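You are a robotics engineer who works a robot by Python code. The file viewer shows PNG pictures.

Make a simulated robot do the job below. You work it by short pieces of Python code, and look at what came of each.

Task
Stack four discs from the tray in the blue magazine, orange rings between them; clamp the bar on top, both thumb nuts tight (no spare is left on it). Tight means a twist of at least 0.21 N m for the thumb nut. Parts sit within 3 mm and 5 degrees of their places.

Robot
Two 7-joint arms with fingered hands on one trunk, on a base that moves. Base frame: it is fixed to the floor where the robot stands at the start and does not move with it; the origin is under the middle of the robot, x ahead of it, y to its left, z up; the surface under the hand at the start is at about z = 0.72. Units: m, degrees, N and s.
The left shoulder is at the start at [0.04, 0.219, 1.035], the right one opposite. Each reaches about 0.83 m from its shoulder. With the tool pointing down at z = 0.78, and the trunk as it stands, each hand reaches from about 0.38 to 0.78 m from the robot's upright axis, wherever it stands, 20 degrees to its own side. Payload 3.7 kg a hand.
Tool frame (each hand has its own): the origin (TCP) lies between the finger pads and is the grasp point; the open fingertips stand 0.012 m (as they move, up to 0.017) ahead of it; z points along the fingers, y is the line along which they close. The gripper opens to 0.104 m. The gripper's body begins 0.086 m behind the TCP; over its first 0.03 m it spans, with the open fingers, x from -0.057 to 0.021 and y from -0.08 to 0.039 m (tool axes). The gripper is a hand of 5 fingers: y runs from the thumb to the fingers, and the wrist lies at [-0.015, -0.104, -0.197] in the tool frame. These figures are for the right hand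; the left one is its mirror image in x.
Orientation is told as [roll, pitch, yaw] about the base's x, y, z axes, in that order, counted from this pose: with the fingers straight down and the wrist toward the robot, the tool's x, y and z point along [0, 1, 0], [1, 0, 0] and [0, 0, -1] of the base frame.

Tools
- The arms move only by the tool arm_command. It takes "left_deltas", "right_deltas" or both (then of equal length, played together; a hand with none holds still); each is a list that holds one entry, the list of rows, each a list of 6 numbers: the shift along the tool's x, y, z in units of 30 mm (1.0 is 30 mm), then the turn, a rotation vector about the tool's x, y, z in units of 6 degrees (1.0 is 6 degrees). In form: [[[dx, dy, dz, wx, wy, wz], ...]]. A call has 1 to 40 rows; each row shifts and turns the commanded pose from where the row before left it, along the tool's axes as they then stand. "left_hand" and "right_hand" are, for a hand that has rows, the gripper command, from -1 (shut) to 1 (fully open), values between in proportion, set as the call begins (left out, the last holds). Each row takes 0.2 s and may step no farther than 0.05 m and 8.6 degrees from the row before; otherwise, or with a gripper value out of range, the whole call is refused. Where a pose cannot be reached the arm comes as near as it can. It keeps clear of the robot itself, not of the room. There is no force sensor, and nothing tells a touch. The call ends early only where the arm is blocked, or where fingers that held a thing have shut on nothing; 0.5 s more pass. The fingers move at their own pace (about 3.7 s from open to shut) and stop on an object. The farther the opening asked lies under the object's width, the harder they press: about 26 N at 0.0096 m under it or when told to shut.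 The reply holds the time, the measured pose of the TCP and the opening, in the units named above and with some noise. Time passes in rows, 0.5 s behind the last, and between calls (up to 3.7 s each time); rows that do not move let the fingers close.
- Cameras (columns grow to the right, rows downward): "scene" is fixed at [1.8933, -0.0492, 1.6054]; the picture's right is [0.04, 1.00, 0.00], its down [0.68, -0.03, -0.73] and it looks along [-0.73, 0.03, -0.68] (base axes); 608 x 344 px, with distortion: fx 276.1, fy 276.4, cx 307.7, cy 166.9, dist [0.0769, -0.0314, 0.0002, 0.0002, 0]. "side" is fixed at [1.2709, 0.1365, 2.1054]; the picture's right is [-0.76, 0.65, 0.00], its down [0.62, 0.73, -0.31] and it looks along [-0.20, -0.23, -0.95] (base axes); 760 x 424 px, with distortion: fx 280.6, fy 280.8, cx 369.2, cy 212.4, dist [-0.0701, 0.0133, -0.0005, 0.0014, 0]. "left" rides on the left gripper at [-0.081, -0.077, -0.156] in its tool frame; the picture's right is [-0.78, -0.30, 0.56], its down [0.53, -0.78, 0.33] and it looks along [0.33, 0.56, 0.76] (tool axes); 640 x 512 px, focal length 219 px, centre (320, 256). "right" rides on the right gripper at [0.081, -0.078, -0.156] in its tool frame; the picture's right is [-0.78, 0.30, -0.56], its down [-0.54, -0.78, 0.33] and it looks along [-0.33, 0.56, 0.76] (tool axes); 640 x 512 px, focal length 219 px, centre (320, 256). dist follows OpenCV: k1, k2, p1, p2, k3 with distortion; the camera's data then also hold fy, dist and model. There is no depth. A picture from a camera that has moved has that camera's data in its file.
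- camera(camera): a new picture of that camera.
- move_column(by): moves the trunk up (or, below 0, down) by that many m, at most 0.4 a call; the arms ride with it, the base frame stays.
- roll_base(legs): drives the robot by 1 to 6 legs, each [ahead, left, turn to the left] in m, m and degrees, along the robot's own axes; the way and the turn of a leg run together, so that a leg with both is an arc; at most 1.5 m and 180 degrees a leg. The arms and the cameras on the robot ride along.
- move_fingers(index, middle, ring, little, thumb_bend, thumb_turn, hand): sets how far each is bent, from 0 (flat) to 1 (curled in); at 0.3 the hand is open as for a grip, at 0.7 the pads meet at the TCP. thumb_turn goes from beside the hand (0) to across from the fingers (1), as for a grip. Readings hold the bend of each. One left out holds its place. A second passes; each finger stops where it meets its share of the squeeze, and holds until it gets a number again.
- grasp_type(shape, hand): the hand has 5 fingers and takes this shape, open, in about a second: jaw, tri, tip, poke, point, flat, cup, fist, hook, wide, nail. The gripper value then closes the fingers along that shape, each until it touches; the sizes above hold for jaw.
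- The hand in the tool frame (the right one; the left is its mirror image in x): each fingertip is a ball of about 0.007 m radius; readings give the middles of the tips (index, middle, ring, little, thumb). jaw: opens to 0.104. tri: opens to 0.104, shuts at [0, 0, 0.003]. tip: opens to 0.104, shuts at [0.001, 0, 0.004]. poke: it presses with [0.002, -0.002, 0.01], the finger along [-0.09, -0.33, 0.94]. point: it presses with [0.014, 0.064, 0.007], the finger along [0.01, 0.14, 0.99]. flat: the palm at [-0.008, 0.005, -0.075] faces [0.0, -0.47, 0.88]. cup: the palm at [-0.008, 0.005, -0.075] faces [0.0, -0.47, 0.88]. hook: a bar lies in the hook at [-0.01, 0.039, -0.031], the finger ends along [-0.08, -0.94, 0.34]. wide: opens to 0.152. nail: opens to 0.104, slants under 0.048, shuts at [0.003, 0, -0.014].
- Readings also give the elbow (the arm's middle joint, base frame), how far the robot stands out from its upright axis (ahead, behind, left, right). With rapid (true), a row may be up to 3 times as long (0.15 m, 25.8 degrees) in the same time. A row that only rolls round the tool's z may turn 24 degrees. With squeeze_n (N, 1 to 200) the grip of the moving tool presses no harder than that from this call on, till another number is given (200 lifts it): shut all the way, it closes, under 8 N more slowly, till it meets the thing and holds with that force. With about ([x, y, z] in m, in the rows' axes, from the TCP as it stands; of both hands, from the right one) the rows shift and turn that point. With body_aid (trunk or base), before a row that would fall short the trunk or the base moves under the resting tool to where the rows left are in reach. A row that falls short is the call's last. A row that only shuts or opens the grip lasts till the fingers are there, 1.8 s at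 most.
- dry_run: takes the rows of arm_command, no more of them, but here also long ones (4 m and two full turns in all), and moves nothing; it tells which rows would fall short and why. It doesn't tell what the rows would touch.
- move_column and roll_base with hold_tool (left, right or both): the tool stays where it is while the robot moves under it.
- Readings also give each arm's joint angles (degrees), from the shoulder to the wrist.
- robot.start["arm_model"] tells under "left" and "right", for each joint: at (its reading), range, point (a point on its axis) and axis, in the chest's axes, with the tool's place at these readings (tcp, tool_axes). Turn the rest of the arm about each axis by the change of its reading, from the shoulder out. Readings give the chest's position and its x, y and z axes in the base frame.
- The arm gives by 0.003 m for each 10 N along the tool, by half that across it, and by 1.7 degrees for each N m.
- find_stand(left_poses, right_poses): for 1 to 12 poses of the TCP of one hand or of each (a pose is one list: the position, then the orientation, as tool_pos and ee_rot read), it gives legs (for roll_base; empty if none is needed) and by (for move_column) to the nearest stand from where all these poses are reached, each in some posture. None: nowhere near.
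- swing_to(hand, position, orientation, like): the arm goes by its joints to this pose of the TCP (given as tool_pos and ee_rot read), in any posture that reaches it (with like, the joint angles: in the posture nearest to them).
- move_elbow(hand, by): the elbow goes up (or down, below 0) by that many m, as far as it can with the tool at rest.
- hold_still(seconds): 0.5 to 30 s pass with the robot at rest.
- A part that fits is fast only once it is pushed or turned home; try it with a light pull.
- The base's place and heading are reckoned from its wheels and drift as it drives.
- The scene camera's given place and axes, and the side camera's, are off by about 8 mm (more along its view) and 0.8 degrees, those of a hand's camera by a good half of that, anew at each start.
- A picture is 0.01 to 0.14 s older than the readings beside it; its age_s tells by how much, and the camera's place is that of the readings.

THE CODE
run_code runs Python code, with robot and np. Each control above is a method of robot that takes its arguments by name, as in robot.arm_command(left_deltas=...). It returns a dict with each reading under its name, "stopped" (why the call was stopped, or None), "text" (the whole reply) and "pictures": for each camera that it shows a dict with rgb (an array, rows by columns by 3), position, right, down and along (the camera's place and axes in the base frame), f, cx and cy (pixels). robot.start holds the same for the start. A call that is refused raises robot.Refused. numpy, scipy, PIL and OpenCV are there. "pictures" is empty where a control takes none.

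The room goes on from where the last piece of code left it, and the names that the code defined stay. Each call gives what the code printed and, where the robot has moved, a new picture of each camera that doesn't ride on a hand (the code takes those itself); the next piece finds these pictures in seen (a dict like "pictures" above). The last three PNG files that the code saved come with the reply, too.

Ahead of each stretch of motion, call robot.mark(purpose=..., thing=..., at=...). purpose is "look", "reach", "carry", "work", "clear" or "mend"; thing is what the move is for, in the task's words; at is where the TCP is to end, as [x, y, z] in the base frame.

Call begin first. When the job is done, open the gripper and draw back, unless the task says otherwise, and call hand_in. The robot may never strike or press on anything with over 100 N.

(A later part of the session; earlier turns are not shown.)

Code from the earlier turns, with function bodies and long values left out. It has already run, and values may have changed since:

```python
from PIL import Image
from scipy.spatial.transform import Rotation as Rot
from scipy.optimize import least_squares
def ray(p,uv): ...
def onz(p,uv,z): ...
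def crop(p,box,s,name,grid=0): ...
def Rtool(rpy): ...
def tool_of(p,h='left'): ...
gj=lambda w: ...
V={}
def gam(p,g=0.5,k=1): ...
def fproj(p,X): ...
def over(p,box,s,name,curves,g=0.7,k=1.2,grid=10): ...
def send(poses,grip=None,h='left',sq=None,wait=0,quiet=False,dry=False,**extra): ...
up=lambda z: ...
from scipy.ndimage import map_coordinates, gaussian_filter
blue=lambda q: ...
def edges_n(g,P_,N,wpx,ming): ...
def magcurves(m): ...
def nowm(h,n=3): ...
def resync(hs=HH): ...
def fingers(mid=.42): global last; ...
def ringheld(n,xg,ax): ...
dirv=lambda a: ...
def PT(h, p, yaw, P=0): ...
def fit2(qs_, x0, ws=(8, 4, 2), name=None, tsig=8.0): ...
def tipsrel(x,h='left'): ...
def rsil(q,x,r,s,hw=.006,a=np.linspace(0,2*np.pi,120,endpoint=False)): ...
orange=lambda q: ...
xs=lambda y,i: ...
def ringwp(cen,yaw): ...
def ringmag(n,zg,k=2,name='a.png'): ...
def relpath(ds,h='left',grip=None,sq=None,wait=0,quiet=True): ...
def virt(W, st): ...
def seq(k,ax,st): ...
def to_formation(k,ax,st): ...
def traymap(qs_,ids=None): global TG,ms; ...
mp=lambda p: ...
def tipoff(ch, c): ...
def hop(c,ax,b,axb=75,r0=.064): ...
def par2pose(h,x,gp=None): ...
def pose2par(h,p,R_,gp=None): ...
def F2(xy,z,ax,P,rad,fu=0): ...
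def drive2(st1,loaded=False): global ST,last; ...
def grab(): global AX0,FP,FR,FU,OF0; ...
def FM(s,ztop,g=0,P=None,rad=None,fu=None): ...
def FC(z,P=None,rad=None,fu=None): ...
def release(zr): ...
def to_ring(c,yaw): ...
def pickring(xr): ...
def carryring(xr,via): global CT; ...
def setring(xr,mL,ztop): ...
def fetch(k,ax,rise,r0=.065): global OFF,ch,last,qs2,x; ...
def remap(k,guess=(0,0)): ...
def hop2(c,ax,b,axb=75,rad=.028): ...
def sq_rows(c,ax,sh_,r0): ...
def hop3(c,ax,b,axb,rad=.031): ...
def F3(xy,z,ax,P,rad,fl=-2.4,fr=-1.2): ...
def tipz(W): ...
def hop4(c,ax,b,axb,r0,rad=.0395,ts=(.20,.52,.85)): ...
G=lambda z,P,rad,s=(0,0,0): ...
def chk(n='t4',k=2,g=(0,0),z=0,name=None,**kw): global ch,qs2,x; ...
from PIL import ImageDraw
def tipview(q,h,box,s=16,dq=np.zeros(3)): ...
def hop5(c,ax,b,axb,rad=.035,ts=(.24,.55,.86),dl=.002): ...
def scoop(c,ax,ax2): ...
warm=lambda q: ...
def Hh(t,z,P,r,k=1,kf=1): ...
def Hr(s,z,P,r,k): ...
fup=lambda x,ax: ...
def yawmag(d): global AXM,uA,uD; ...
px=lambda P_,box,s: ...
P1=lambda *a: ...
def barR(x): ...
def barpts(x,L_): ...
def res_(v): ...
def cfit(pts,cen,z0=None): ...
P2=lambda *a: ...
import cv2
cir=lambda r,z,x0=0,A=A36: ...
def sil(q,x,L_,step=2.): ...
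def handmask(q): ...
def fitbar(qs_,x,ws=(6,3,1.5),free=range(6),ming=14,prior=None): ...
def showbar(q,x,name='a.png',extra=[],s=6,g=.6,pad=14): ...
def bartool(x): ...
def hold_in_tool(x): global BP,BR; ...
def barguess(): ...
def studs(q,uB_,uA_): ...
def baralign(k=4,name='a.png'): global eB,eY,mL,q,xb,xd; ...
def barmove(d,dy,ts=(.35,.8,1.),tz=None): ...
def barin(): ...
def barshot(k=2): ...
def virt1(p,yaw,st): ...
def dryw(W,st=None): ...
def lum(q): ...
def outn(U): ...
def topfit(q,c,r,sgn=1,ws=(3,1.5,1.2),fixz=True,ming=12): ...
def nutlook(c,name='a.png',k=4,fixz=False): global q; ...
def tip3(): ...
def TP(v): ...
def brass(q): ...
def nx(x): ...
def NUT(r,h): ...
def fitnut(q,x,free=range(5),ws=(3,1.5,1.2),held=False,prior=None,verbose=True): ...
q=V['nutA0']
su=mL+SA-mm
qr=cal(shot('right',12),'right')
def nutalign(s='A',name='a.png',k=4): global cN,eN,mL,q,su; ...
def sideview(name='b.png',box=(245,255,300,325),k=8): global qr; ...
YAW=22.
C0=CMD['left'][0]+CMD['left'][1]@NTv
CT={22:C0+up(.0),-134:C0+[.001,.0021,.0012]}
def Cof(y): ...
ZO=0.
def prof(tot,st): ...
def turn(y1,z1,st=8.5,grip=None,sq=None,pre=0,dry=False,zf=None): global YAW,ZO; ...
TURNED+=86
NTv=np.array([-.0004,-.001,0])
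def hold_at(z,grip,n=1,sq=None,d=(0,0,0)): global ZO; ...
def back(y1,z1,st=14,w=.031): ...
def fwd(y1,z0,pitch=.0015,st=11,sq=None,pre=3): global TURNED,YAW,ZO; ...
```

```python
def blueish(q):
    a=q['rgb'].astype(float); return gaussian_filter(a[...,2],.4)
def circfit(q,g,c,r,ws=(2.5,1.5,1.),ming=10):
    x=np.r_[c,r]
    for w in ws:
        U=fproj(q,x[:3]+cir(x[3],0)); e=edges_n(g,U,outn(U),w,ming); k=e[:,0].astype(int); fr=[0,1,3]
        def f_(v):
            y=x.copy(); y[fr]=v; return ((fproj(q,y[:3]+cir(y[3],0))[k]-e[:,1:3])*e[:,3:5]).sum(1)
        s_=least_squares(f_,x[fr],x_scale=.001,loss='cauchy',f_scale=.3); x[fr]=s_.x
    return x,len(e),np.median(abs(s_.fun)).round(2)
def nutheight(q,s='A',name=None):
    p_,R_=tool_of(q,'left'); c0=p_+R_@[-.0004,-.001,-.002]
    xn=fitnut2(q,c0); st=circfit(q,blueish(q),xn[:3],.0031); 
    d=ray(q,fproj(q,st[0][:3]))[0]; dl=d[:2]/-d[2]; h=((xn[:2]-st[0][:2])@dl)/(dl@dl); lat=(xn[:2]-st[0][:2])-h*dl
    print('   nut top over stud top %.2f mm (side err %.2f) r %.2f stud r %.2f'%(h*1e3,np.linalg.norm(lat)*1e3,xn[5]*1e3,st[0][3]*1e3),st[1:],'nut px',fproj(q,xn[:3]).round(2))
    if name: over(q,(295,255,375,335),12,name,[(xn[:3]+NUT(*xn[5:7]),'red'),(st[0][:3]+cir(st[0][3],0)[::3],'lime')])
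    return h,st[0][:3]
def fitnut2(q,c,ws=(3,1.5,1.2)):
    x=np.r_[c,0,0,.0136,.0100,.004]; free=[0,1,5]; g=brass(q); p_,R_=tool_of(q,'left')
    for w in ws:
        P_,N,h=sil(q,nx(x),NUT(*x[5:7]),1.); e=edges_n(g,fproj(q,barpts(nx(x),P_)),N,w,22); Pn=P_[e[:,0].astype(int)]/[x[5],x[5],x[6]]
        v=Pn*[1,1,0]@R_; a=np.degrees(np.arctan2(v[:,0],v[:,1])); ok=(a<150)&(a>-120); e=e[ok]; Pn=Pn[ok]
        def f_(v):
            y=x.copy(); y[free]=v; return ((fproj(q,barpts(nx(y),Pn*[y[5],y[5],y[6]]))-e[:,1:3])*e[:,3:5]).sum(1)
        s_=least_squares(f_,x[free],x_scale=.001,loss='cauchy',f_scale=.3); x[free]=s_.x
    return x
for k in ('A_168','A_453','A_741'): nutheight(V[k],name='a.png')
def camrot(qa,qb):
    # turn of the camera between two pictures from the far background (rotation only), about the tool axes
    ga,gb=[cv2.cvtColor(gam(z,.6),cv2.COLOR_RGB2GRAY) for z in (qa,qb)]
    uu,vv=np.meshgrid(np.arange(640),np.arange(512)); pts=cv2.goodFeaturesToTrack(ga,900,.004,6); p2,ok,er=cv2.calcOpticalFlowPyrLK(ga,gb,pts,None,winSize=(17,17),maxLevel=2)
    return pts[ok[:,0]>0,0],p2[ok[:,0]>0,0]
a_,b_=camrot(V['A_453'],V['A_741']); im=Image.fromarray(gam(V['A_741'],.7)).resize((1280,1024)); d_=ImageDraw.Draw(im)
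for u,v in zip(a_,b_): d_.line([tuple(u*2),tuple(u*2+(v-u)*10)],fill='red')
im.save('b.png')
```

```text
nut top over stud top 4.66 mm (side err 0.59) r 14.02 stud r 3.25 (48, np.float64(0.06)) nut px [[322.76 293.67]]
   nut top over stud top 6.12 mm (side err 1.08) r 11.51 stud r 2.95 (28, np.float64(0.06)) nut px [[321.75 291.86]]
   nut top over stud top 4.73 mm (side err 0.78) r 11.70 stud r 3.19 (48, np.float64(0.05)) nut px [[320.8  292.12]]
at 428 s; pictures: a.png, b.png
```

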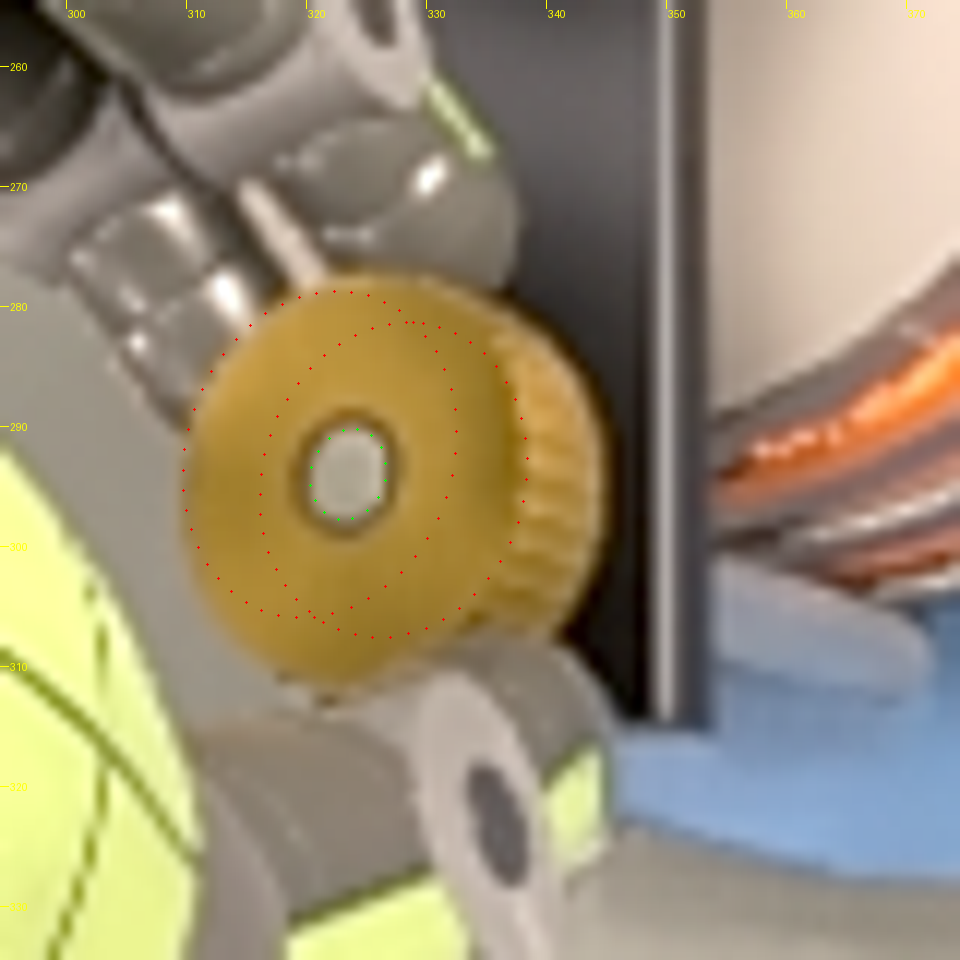

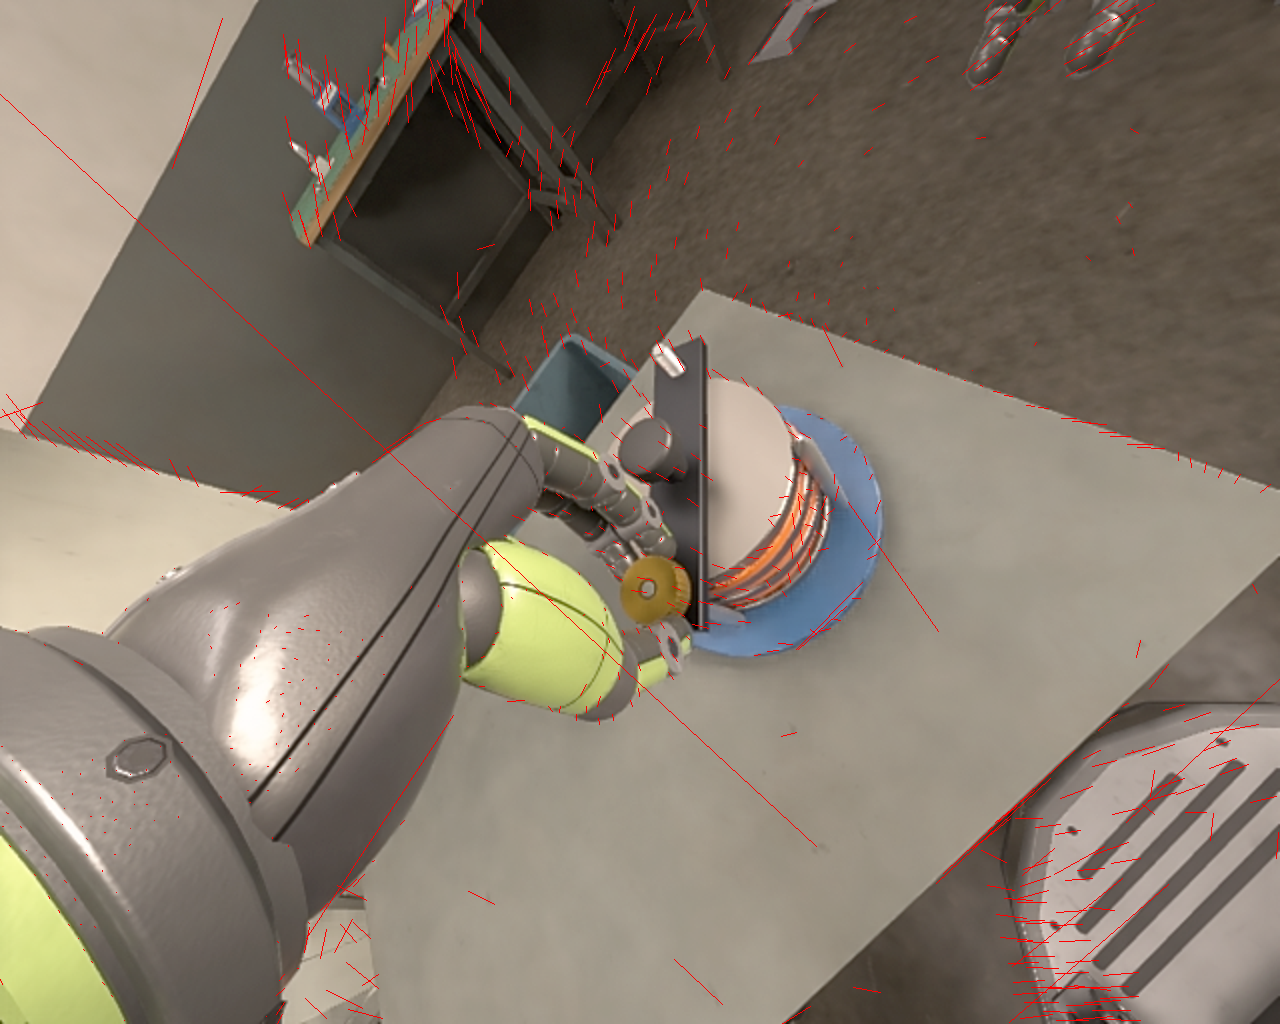

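```python
def nutheight(q,name=None):
    p_,R_=tool_of(q,'left'); c0=p_+R_@[-.0004,-.001,-.003]
    st=circfit(q,blueish(q),c0,.0031,ws=(3,2,1.5,1.)); c=st[0][:3]
    a=np.radians(np.arange(-115,-60,3.)); L_=np.c_[np.sin(a),np.cos(a),0*a]@R_.T*.0136; L_[:,2]=0; h=-.010
    for w in (2.5,1.5,1.5):
        U=fproj(q,c+L_+up(h)); t=np.gradient(U,axis=0); N=np.c_[t[:,1],-t[:,0]]; N/=np.linalg.norm(N,axis=1)[:,None]; N*=np.sign(N[:,:1].mean())
        e=edges_n(lum(q),U,N,w,15); k=e[:,0].astype(int)
        h=least_squares(lambda v:((fproj(q,c+L_[k]+up(v[0]))-e[:,1:3])*e[:,3:5]).sum(1),[h],x_scale=.001,loss='cauchy',f_scale=.3).x[0]
    print('   rim bottom under stud top %.2f mm'%(-h*1e3),len(e),'stud px',fproj(q,c).round(2),'r %.2f'%(st[0][3]*1e3),st[1:]); return h
def twist(qa,qb):
    a_,b_=camrot(qa,qb); p_,R_=tool_of(qa,'left'); X=onz(qa,a_,0.); T=onz(qa,a_,.722); d=ray(qa,a_)
    ok=(d[:,2]<-.15)&(a_[:,0]>250)&(a_[:,1]<130+.3*np.clip(a_[:,0]-350,0,None))&~((a_[:,0]>470)&(a_[:,1]<55))&(np.linalg.norm(a_-b_,axis=1)<8); X=X[ok]; b2=b_[ok]
    s_=least_squares(lambda v:(fproj(qa,p_+(X-p_)@Rot.from_rotvec(R_@v).as_matrix())-b2).ravel(),np.zeros(3),x_scale=.01,loss='cauchy',f_scale=.15)
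    print('   camera turned (tool axes, deg; +z clockwise)',np.degrees(s_.x).round(2),ok.sum(),np.median(abs(s_.fun)).round(2)); return np.degrees(s_.x)
for k in ('A_168','A_453','A_741'): nutheight(V[k])
twist(V['A_453'],V['A_741'])
back(168,.0016,st=15)
nutalign(name='c.png')
fwd(-120,.0016,pitch=.00125,sq=9)
nutalign(); sideview(); V['A_%d'%TURNED]=q; V['A_%dR'%TURNED]=qr; nutheight(q); twist(V['A_741'],q)
```

```text
rim bottom under stud top 12.94 mm 12 stud px [[308.33 299.14]] r 11.94 (7, np.float64(0.02))
numpy/_core/fromnumeric.py:3860: RuntimeWarning: Mean of empty slice.
  return _methods._mean(a, axis=axis, dtype=dtype,
numpy/_core/_methods.py:144: RuntimeWarning: invalid value encountered in scalar divide
  ret = ret.dtype.type(ret / rcount)
   rim bottom under stud top 10.00 mm 0 stud px [[319.47 297.04]] r 3.10 (0, np.float64(nan))
   rim bottom under stud top 12.25 mm 1 stud px [[336.32 287.96]] r -8.29 (6, np.float64(0.46))
   camera turned (tool axes, deg; +z clockwise) [ 0.16 -0.24 -0.32] 88 0.13
  !! left joints allow a turn about the tool's z of [320.0, -20.0]
  rows 24 err mm [ 1.1 -0.3  2.5] deg(tool) [-0.03 -0.25  0.1 ] w 0.0304
   t 433.8 q [81.7, 32.0, -95.7, 89.7, -70.0, 51.9, 132.2]
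   mag [ 0.2788 -0.466   0.7363] 64 0.12
   nut top in tool [ 0.1 -1.8 -2. ] (48, np.float64(0.09)) px [[324.6 296.3]]  nut top - stud top [-0.5 -0.7 -0.6]
  !! left joints allow a turn about the tool's z of [30.0, -310.0]
  rows 31 err mm [ 1.2 -0.1  1.2] deg(tool) [0.06 0.31 0.55] w 0.0193
   t 441.3 turned 1029 ZO 0.0006 q [101.9, 25.2, -123.5, 114.2, -135.5, 50.5, -91.2] [[-0.0104, 0.0162, 0.0042], [0.0084, 0.0174, 0.0032], [0.0016, -0.019, 0.0033]]
   mag [ 0.2776 -0.465   0.7363] 58 0.15
   nut top in tool [ 1.6  0.3 -2. ] (41, np.float64(0.2)) px [[322.3 294.9]]  nut top - stud top [ 1.1 -2.1 -1.1]
   rim bottom under stud top 11.00 mm 19 stud px [[324.29 295.7 ]] r 4.20 (48, np.float64(0.24))
   camera turned (tool axes, deg; +z clockwise) [0.06 0.33 0.3 ] 87 0.14
at 441 s; pictures: scene, side, c.png, a.png, b.png
```

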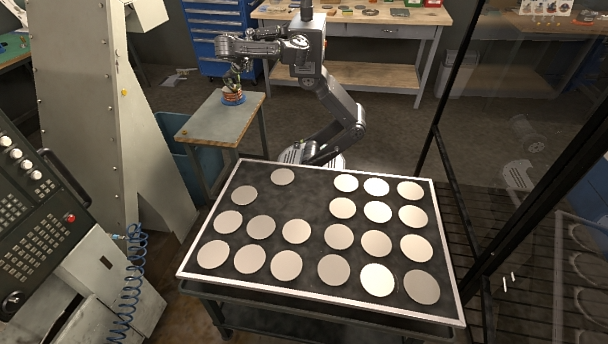

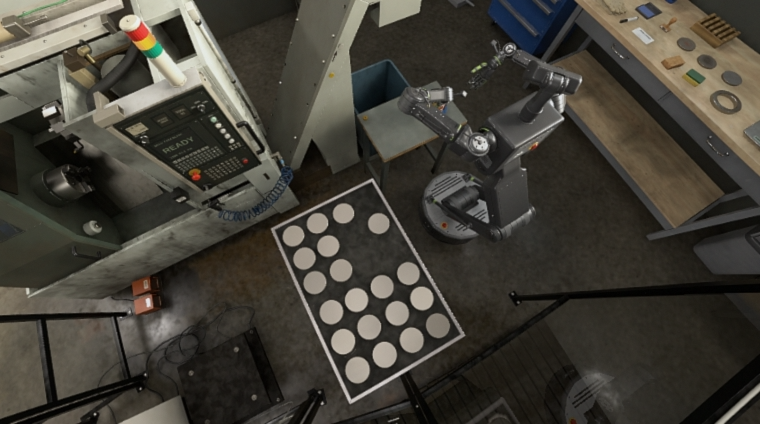

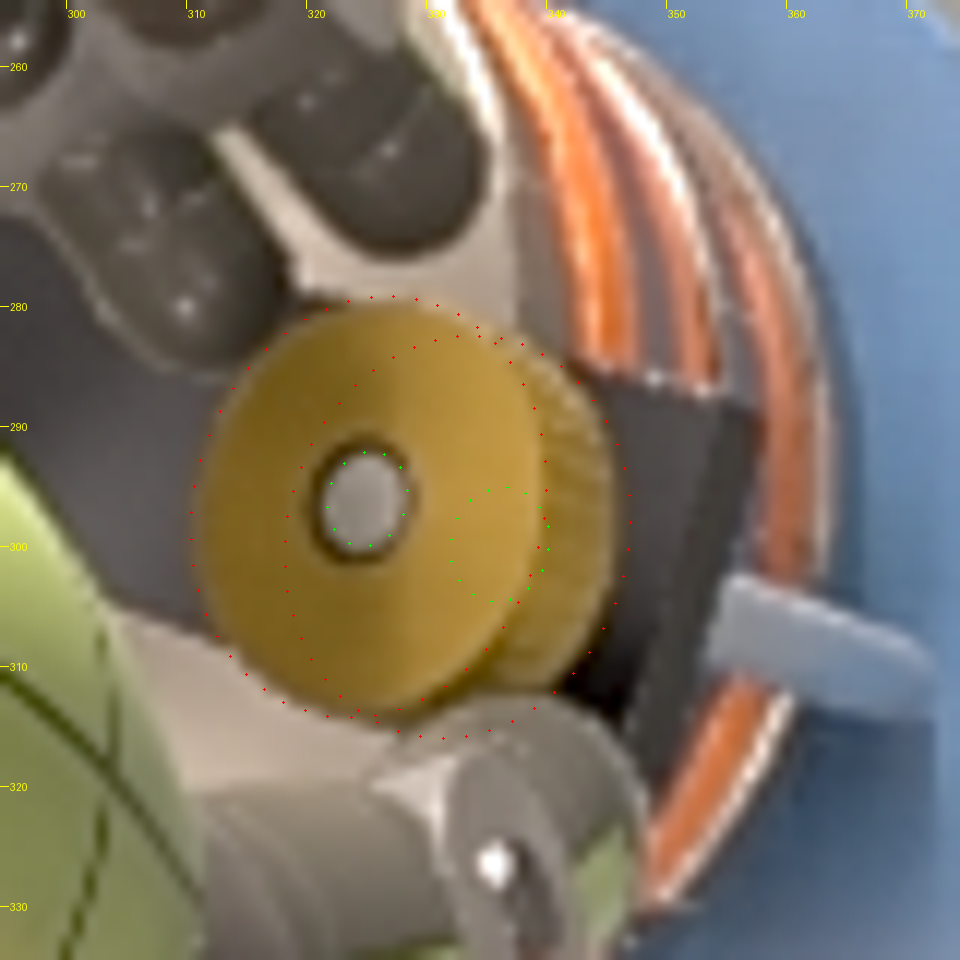

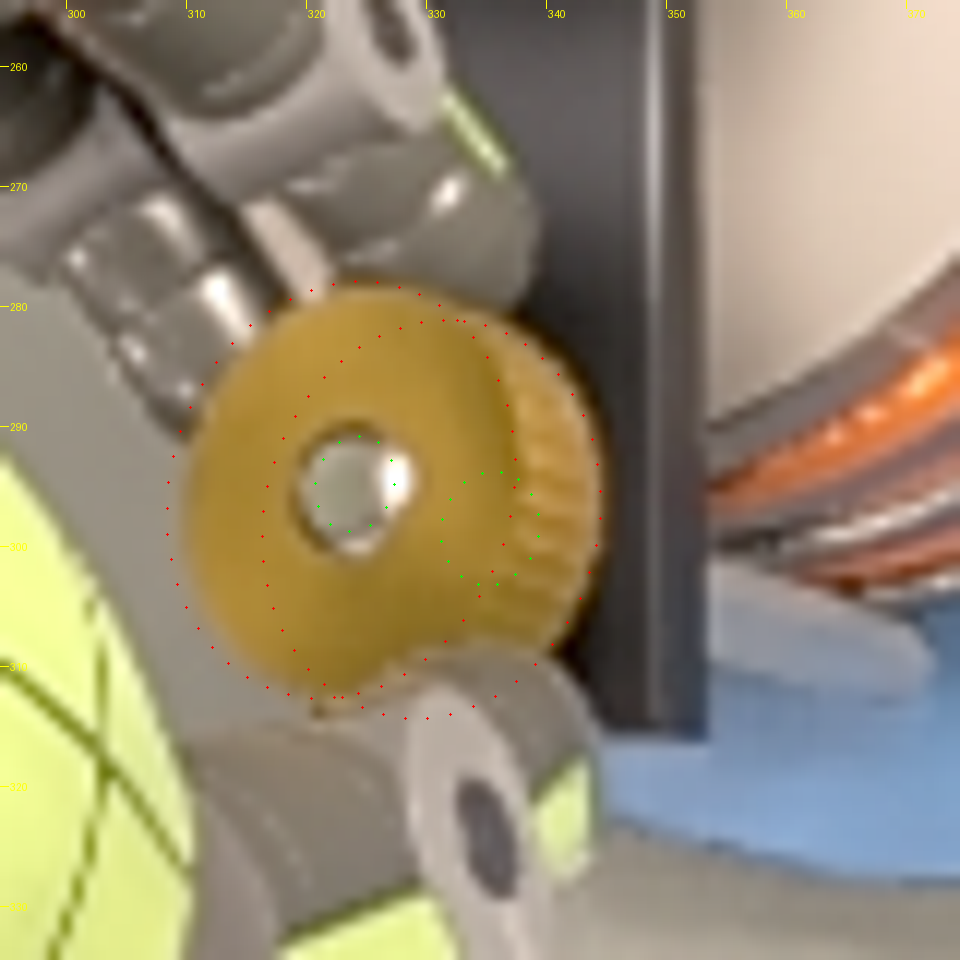

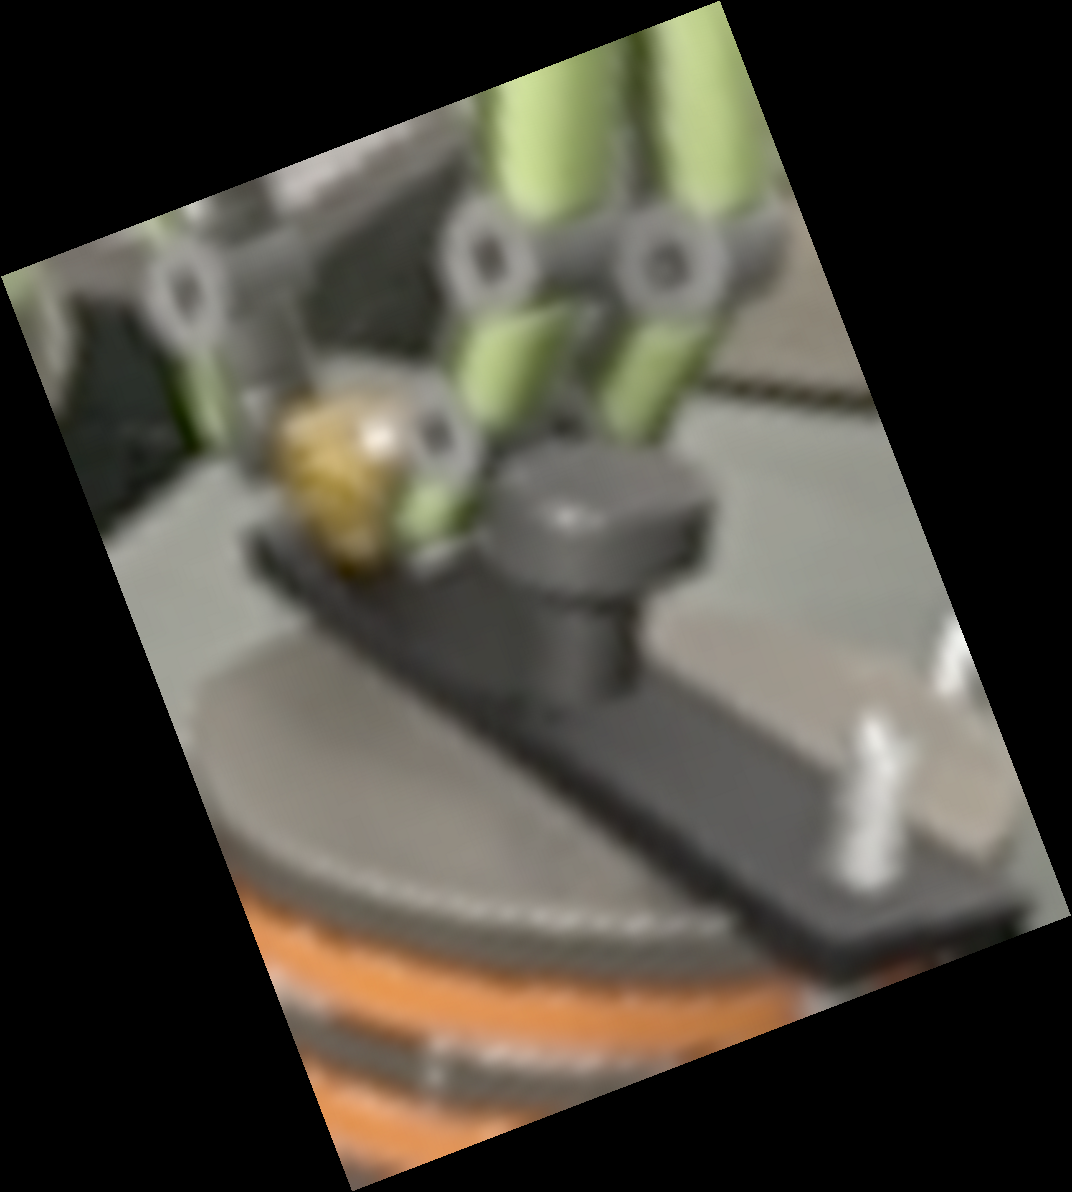

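```python
def cyc(z0,y0=168,y1=-120,sq=9,s='A',ref=None):
    back(y0,z0,st=15); nutalign(s,name='c.png')
    fwd(y1,z0,pitch=.00125,sq=sq); nutalign(s); sideview(); V[s+'_%d'%TURNED]=q; V[s+'_%dR'%TURNED]=qr
NZ=-.001
cyc(.0025)
```

```text
!! left joints allow a turn about the tool's z of [320.0, -20.0]
  rows 24 err mm [-0.5  0.2  2.4] deg(tool) [ 0.1  -0.22  0.28] w 0.0311
   t 447.4 q [82.9, 31.9, -97.3, 89.9, -68.8, 51.1, 131.8]
   mag [ 0.2777 -0.4671  0.736 ] 65 0.17
   nut top in tool [ 1.3 -2.6 -1. ] (47, np.float64(0.1)) px [[324.4 298.2]]  nut top - stud top [-0.5 -0.5 -0.6]
  !! left joints allow a turn about the tool's z of [30.0, -310.0]
  rows 31 err mm [ 1.1 -1.9  0.8] deg(tool) [ 0.07  0.4  -0.19] w 0.0174
   t 454.8 turned 1317 ZO 0.0015 q [103.0, 24.7, -124.0, 114.2, -134.9, 50.4, -90.3] [[-0.0093, 0.0152, 0.0039], [0.0094, 0.0157, 0.0051], [0.0002, -0.0202, 0.003]]
   mag [ 0.2783 -0.4653  0.736 ] 61 0.19
   nut top in tool [ 1.4 -1.1 -1. ] (32, np.float64(0.13)) px [[323.8 296.5]]  nut top - stud top [ 0.8 -2.2 -1.3]
at 455 s; pictures: scene, side, c.png, a.png, b.png
```

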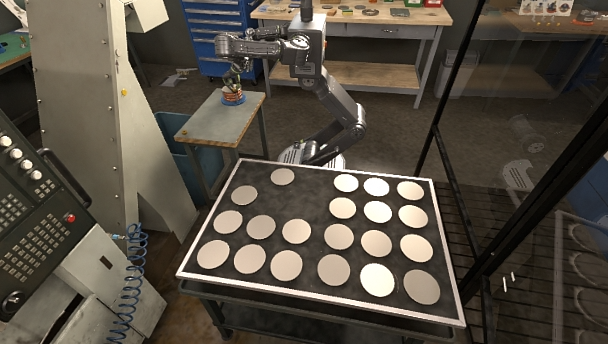

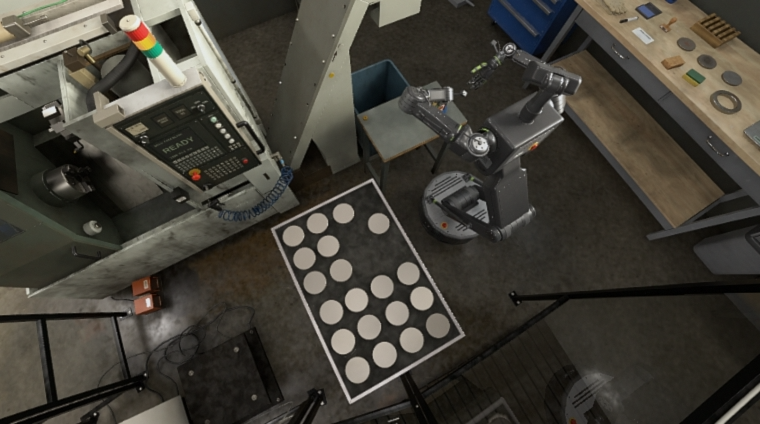

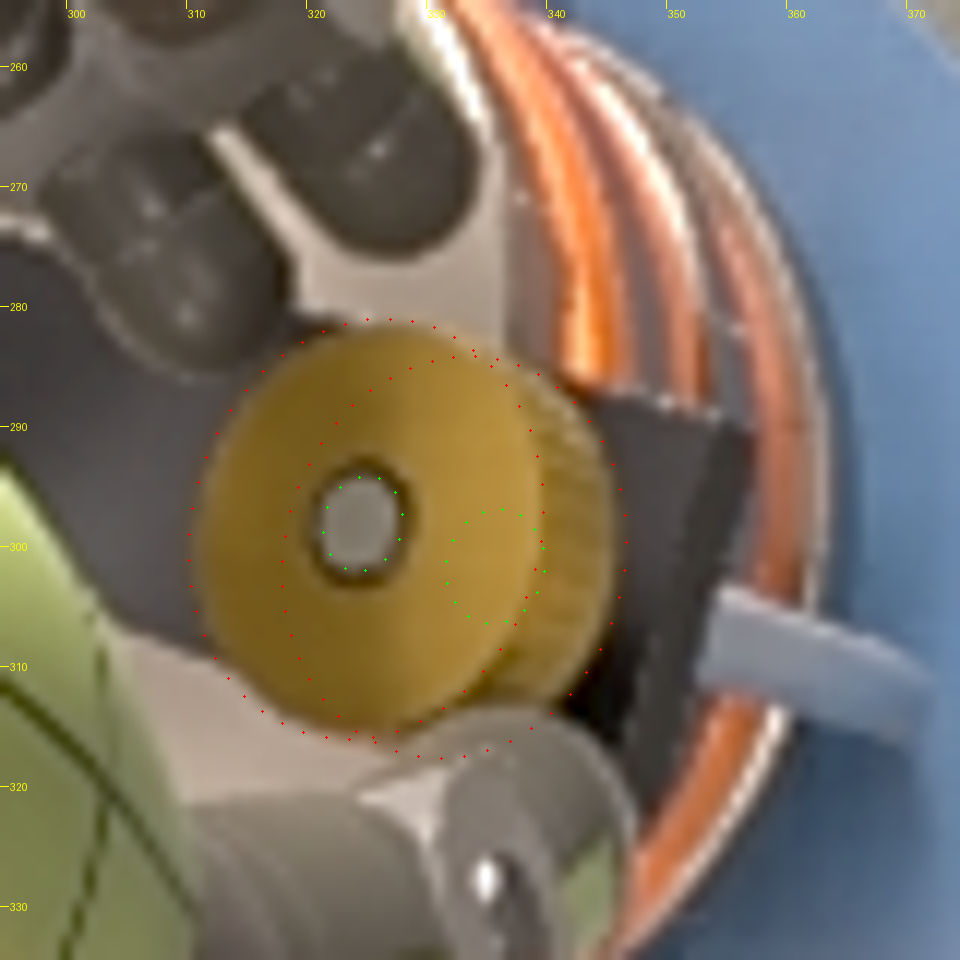

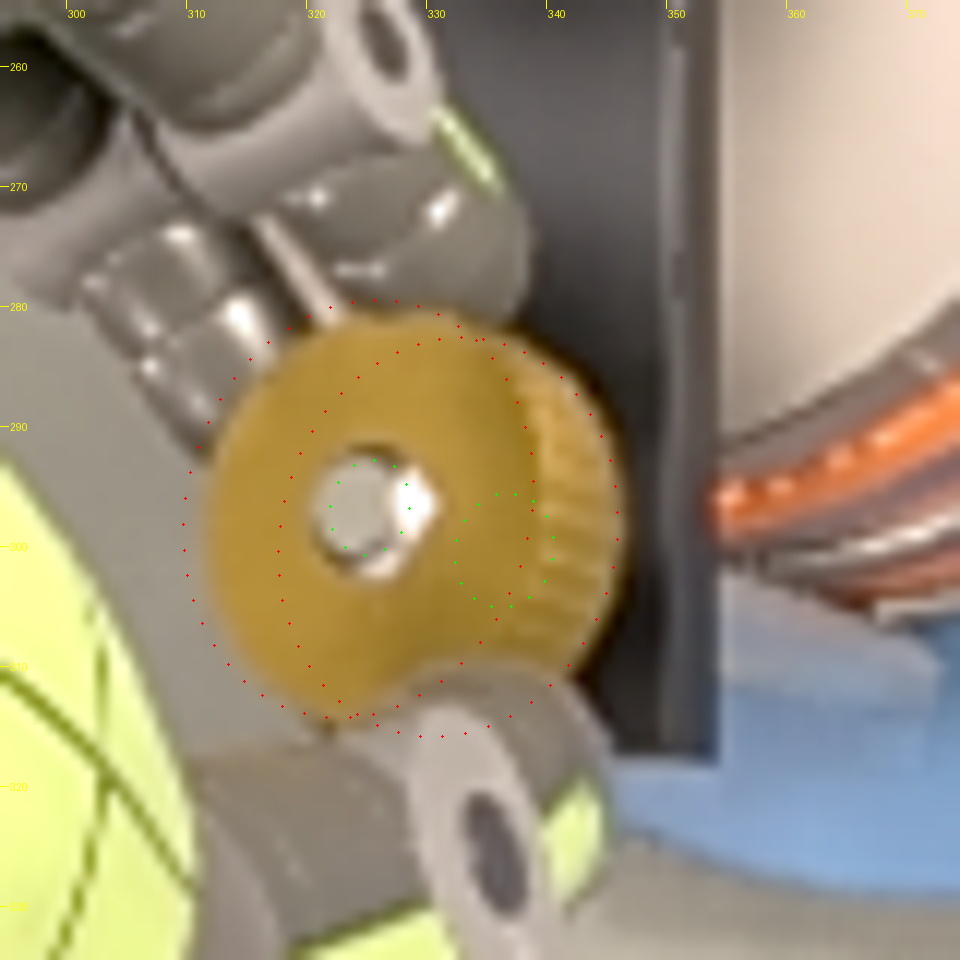

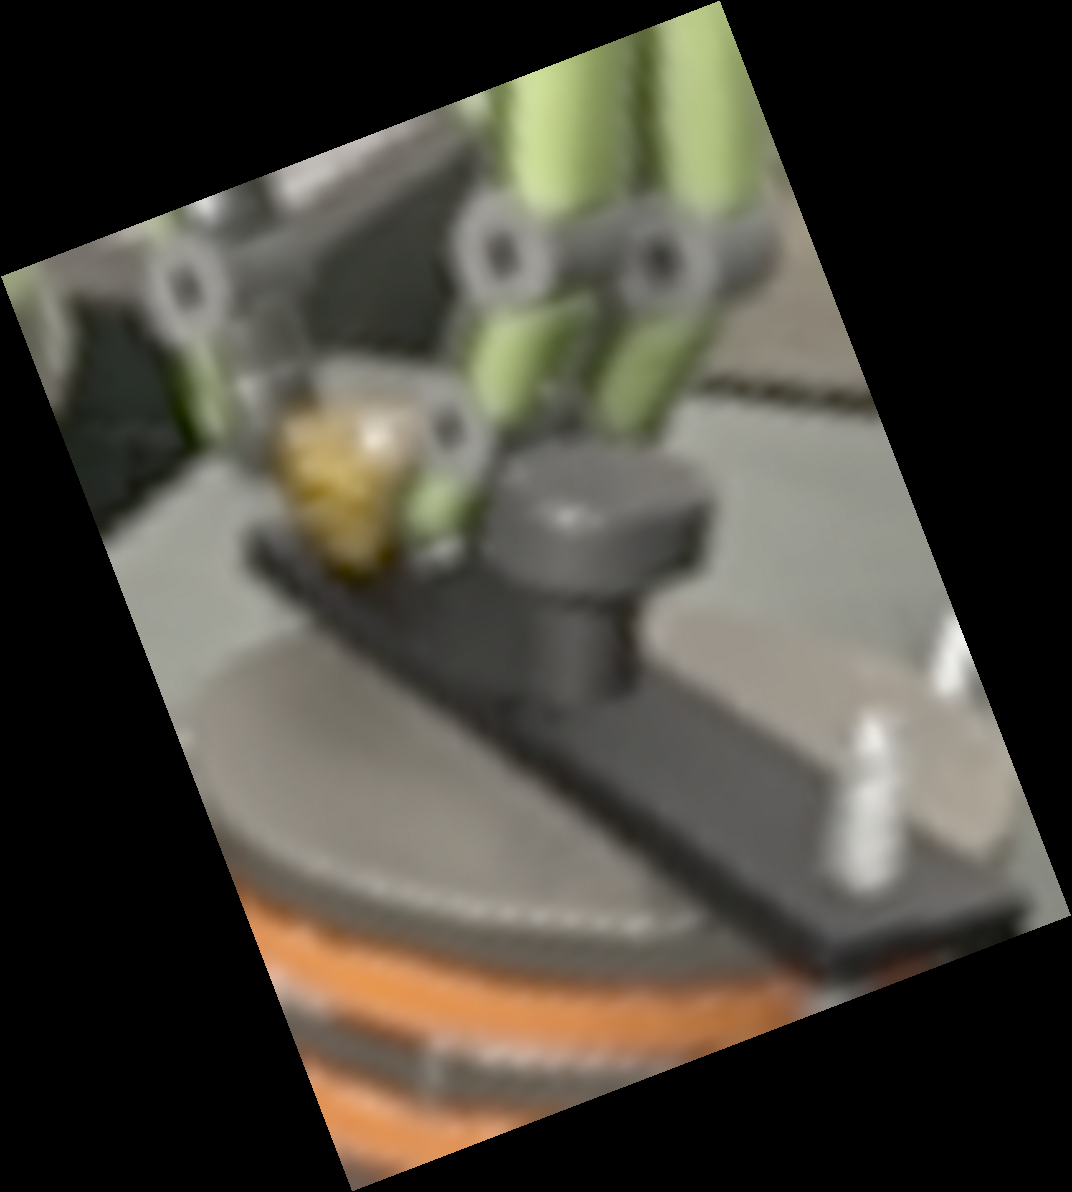

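```python
def nutheight(q,uv0,name=None):
    p_,R_=tool_of(q,'left'); z=q['position'][2]-.153; c=onz(q,[uv0],z)[0]; g=blueish(q)
    for w in (1.5,1,1):
        U=fproj(q,c+cir(.0032,0)); N=outn(U); ok=N@[.95,.3]<.25; e=edges_n(g,U[ok],N[ok],w,12); k=e[:,0].astype(int)
        c[:2]=least_squares(lambda v:((fproj(q,np.r_[v,z]+cir(.0032,0))[ok][k]-e[:,1:3])*e[:,3:5]).sum(1),c[:2],x_scale=.001,loss='cauchy',f_scale=.3).x
    n0=len(e); a=np.radians(np.arange(-125,-70,3.)); L_=np.c_[np.sin(a),np.cos(a),0*a]@R_.T*.0136; L_[:,2]=0; h=-.010
    for w in (2.5,1.5,1.5):
        U=fproj(q,c+L_+up(h)); t=np.gradient(U,axis=0); N=np.c_[t[:,1],-t[:,0]]; N/=np.linalg.norm(N,axis=1)[:,None]; N*=np.sign(N[:,:1].mean())
        e=edges_n(lum(q),U,N,w,15); k=e[:,0].astype(int)
        h=least_squares(lambda v:((fproj(q,c+L_[k]+up(v[0]))-e[:,1:3])*e[:,3:5]).sum(1),[h],x_scale=.001,loss='cauchy',f_scale=.3).x[0]
    print('   rim bottom under stud top %.2f mm'%(-h*1e3),len(e),n0,'stud px',fproj(q,c).round(2)); return h
for k,uv in (('A_453',(325,294.2)),('A_741',(323.2,294)),('A_1029',(322.7,295)),('A_1317',(323.8,296.3))): nutheight(V[k],uv)
ims=[crop(gam(V[k],.55),(268,288,296,316),16,'b.png',0).rotate(195,Image.BICUBIC) for k in ('barR','A_82R','A_741R','A_1317R')]
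Image.fromarray(np.hstack([np.array(i) for i in ims])).save('b.png')
```

```text
rim bottom under stud top 10.93 mm 19 27 stud px [[325.09 294.23]]
   rim bottom under stud top 12.46 mm 19 27 stud px [[323.56 294.05]]
   rim bottom under stud top 13.28 mm 19 27 stud px [[322.98 295.06]]
   rim bottom under stud top 14.26 mm 19 27 stud px [[324.04 296.58]]
at 455 s; pictures: b.png
```

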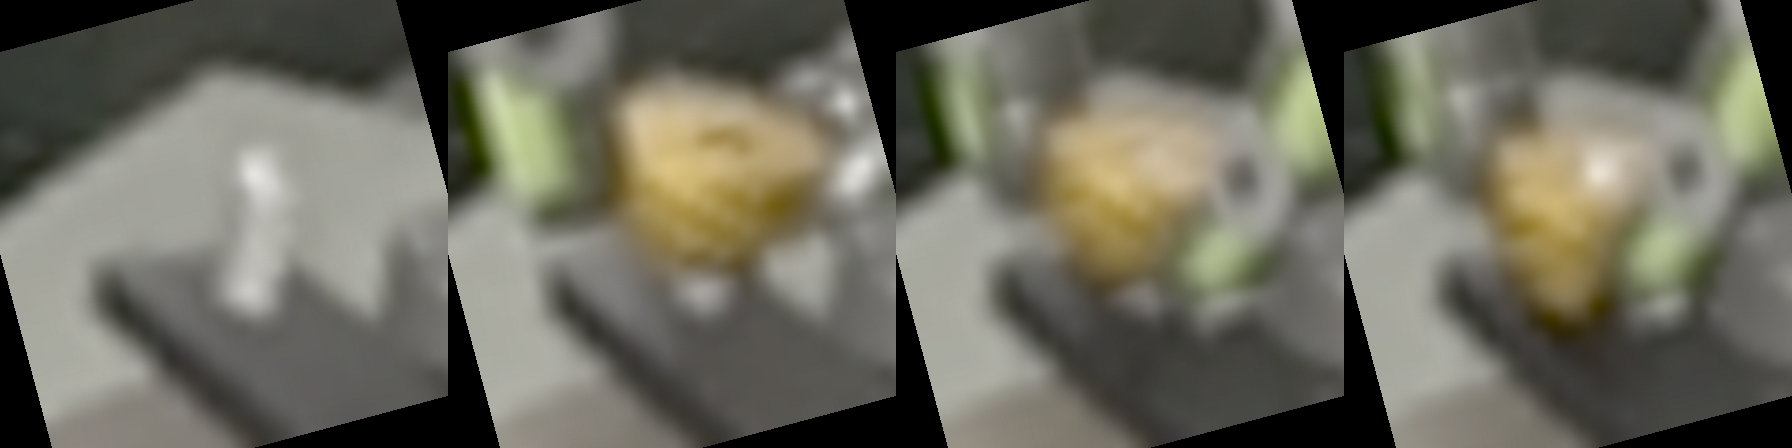

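```python
cyc(.001); nutheight(q,fproj(q,su)[0]+[-.9,0])
```

```text
!! left joints allow a turn about the tool's z of [320.0, -20.0]
  rows 24 err mm [ 1.5 -1.3 -0.8] deg(tool) [ 0.11 -0.13  0.24] w 0.0312
   t 461.2 q [82.4, 31.9, -97.7, 89.7, -69.0, 50.5, 131.3]
   mag [ 0.2783 -0.4683  0.7357] 64 0.15
   nut top in tool [ 0.4 -0.6 -1. ] (48, np.float64(0.17)) px [[324.6 295.4]]  nut top - stud top [-0.8  0.6 -4.9]
  !! left joints allow a turn about the tool's z of [30.0, -310.0]
  rows 31 err mm [ 1.9 -1.4 -2.5] deg(tool) [ 0.    0.26 -0.02] w 0.0208
   t 468.5 turned 1605 ZO 0.0 q [100.8, 25.7, -122.7, 114.1, -136.3, 51.2, -91.4] [[-0.0097, 0.0172, 0.0046], [0.0089, 0.0161, 0.0023], [0.0011, -0.019, 0.0029]]
   mag [ 0.2767 -0.4654  0.7338] 60 0.19
   nut top in tool [-0.4 -1.4 -1. ] (48, np.float64(0.2)) px [[325.6 295.9]]  nut top - stud top [ 2.  -0.4 -3.9]
   rim bottom under stud top 15.95 mm 19 27 stud px [[322.79 292.97]]
at 468 s; pictures: scene, side, c.png, a.png, b.png
```

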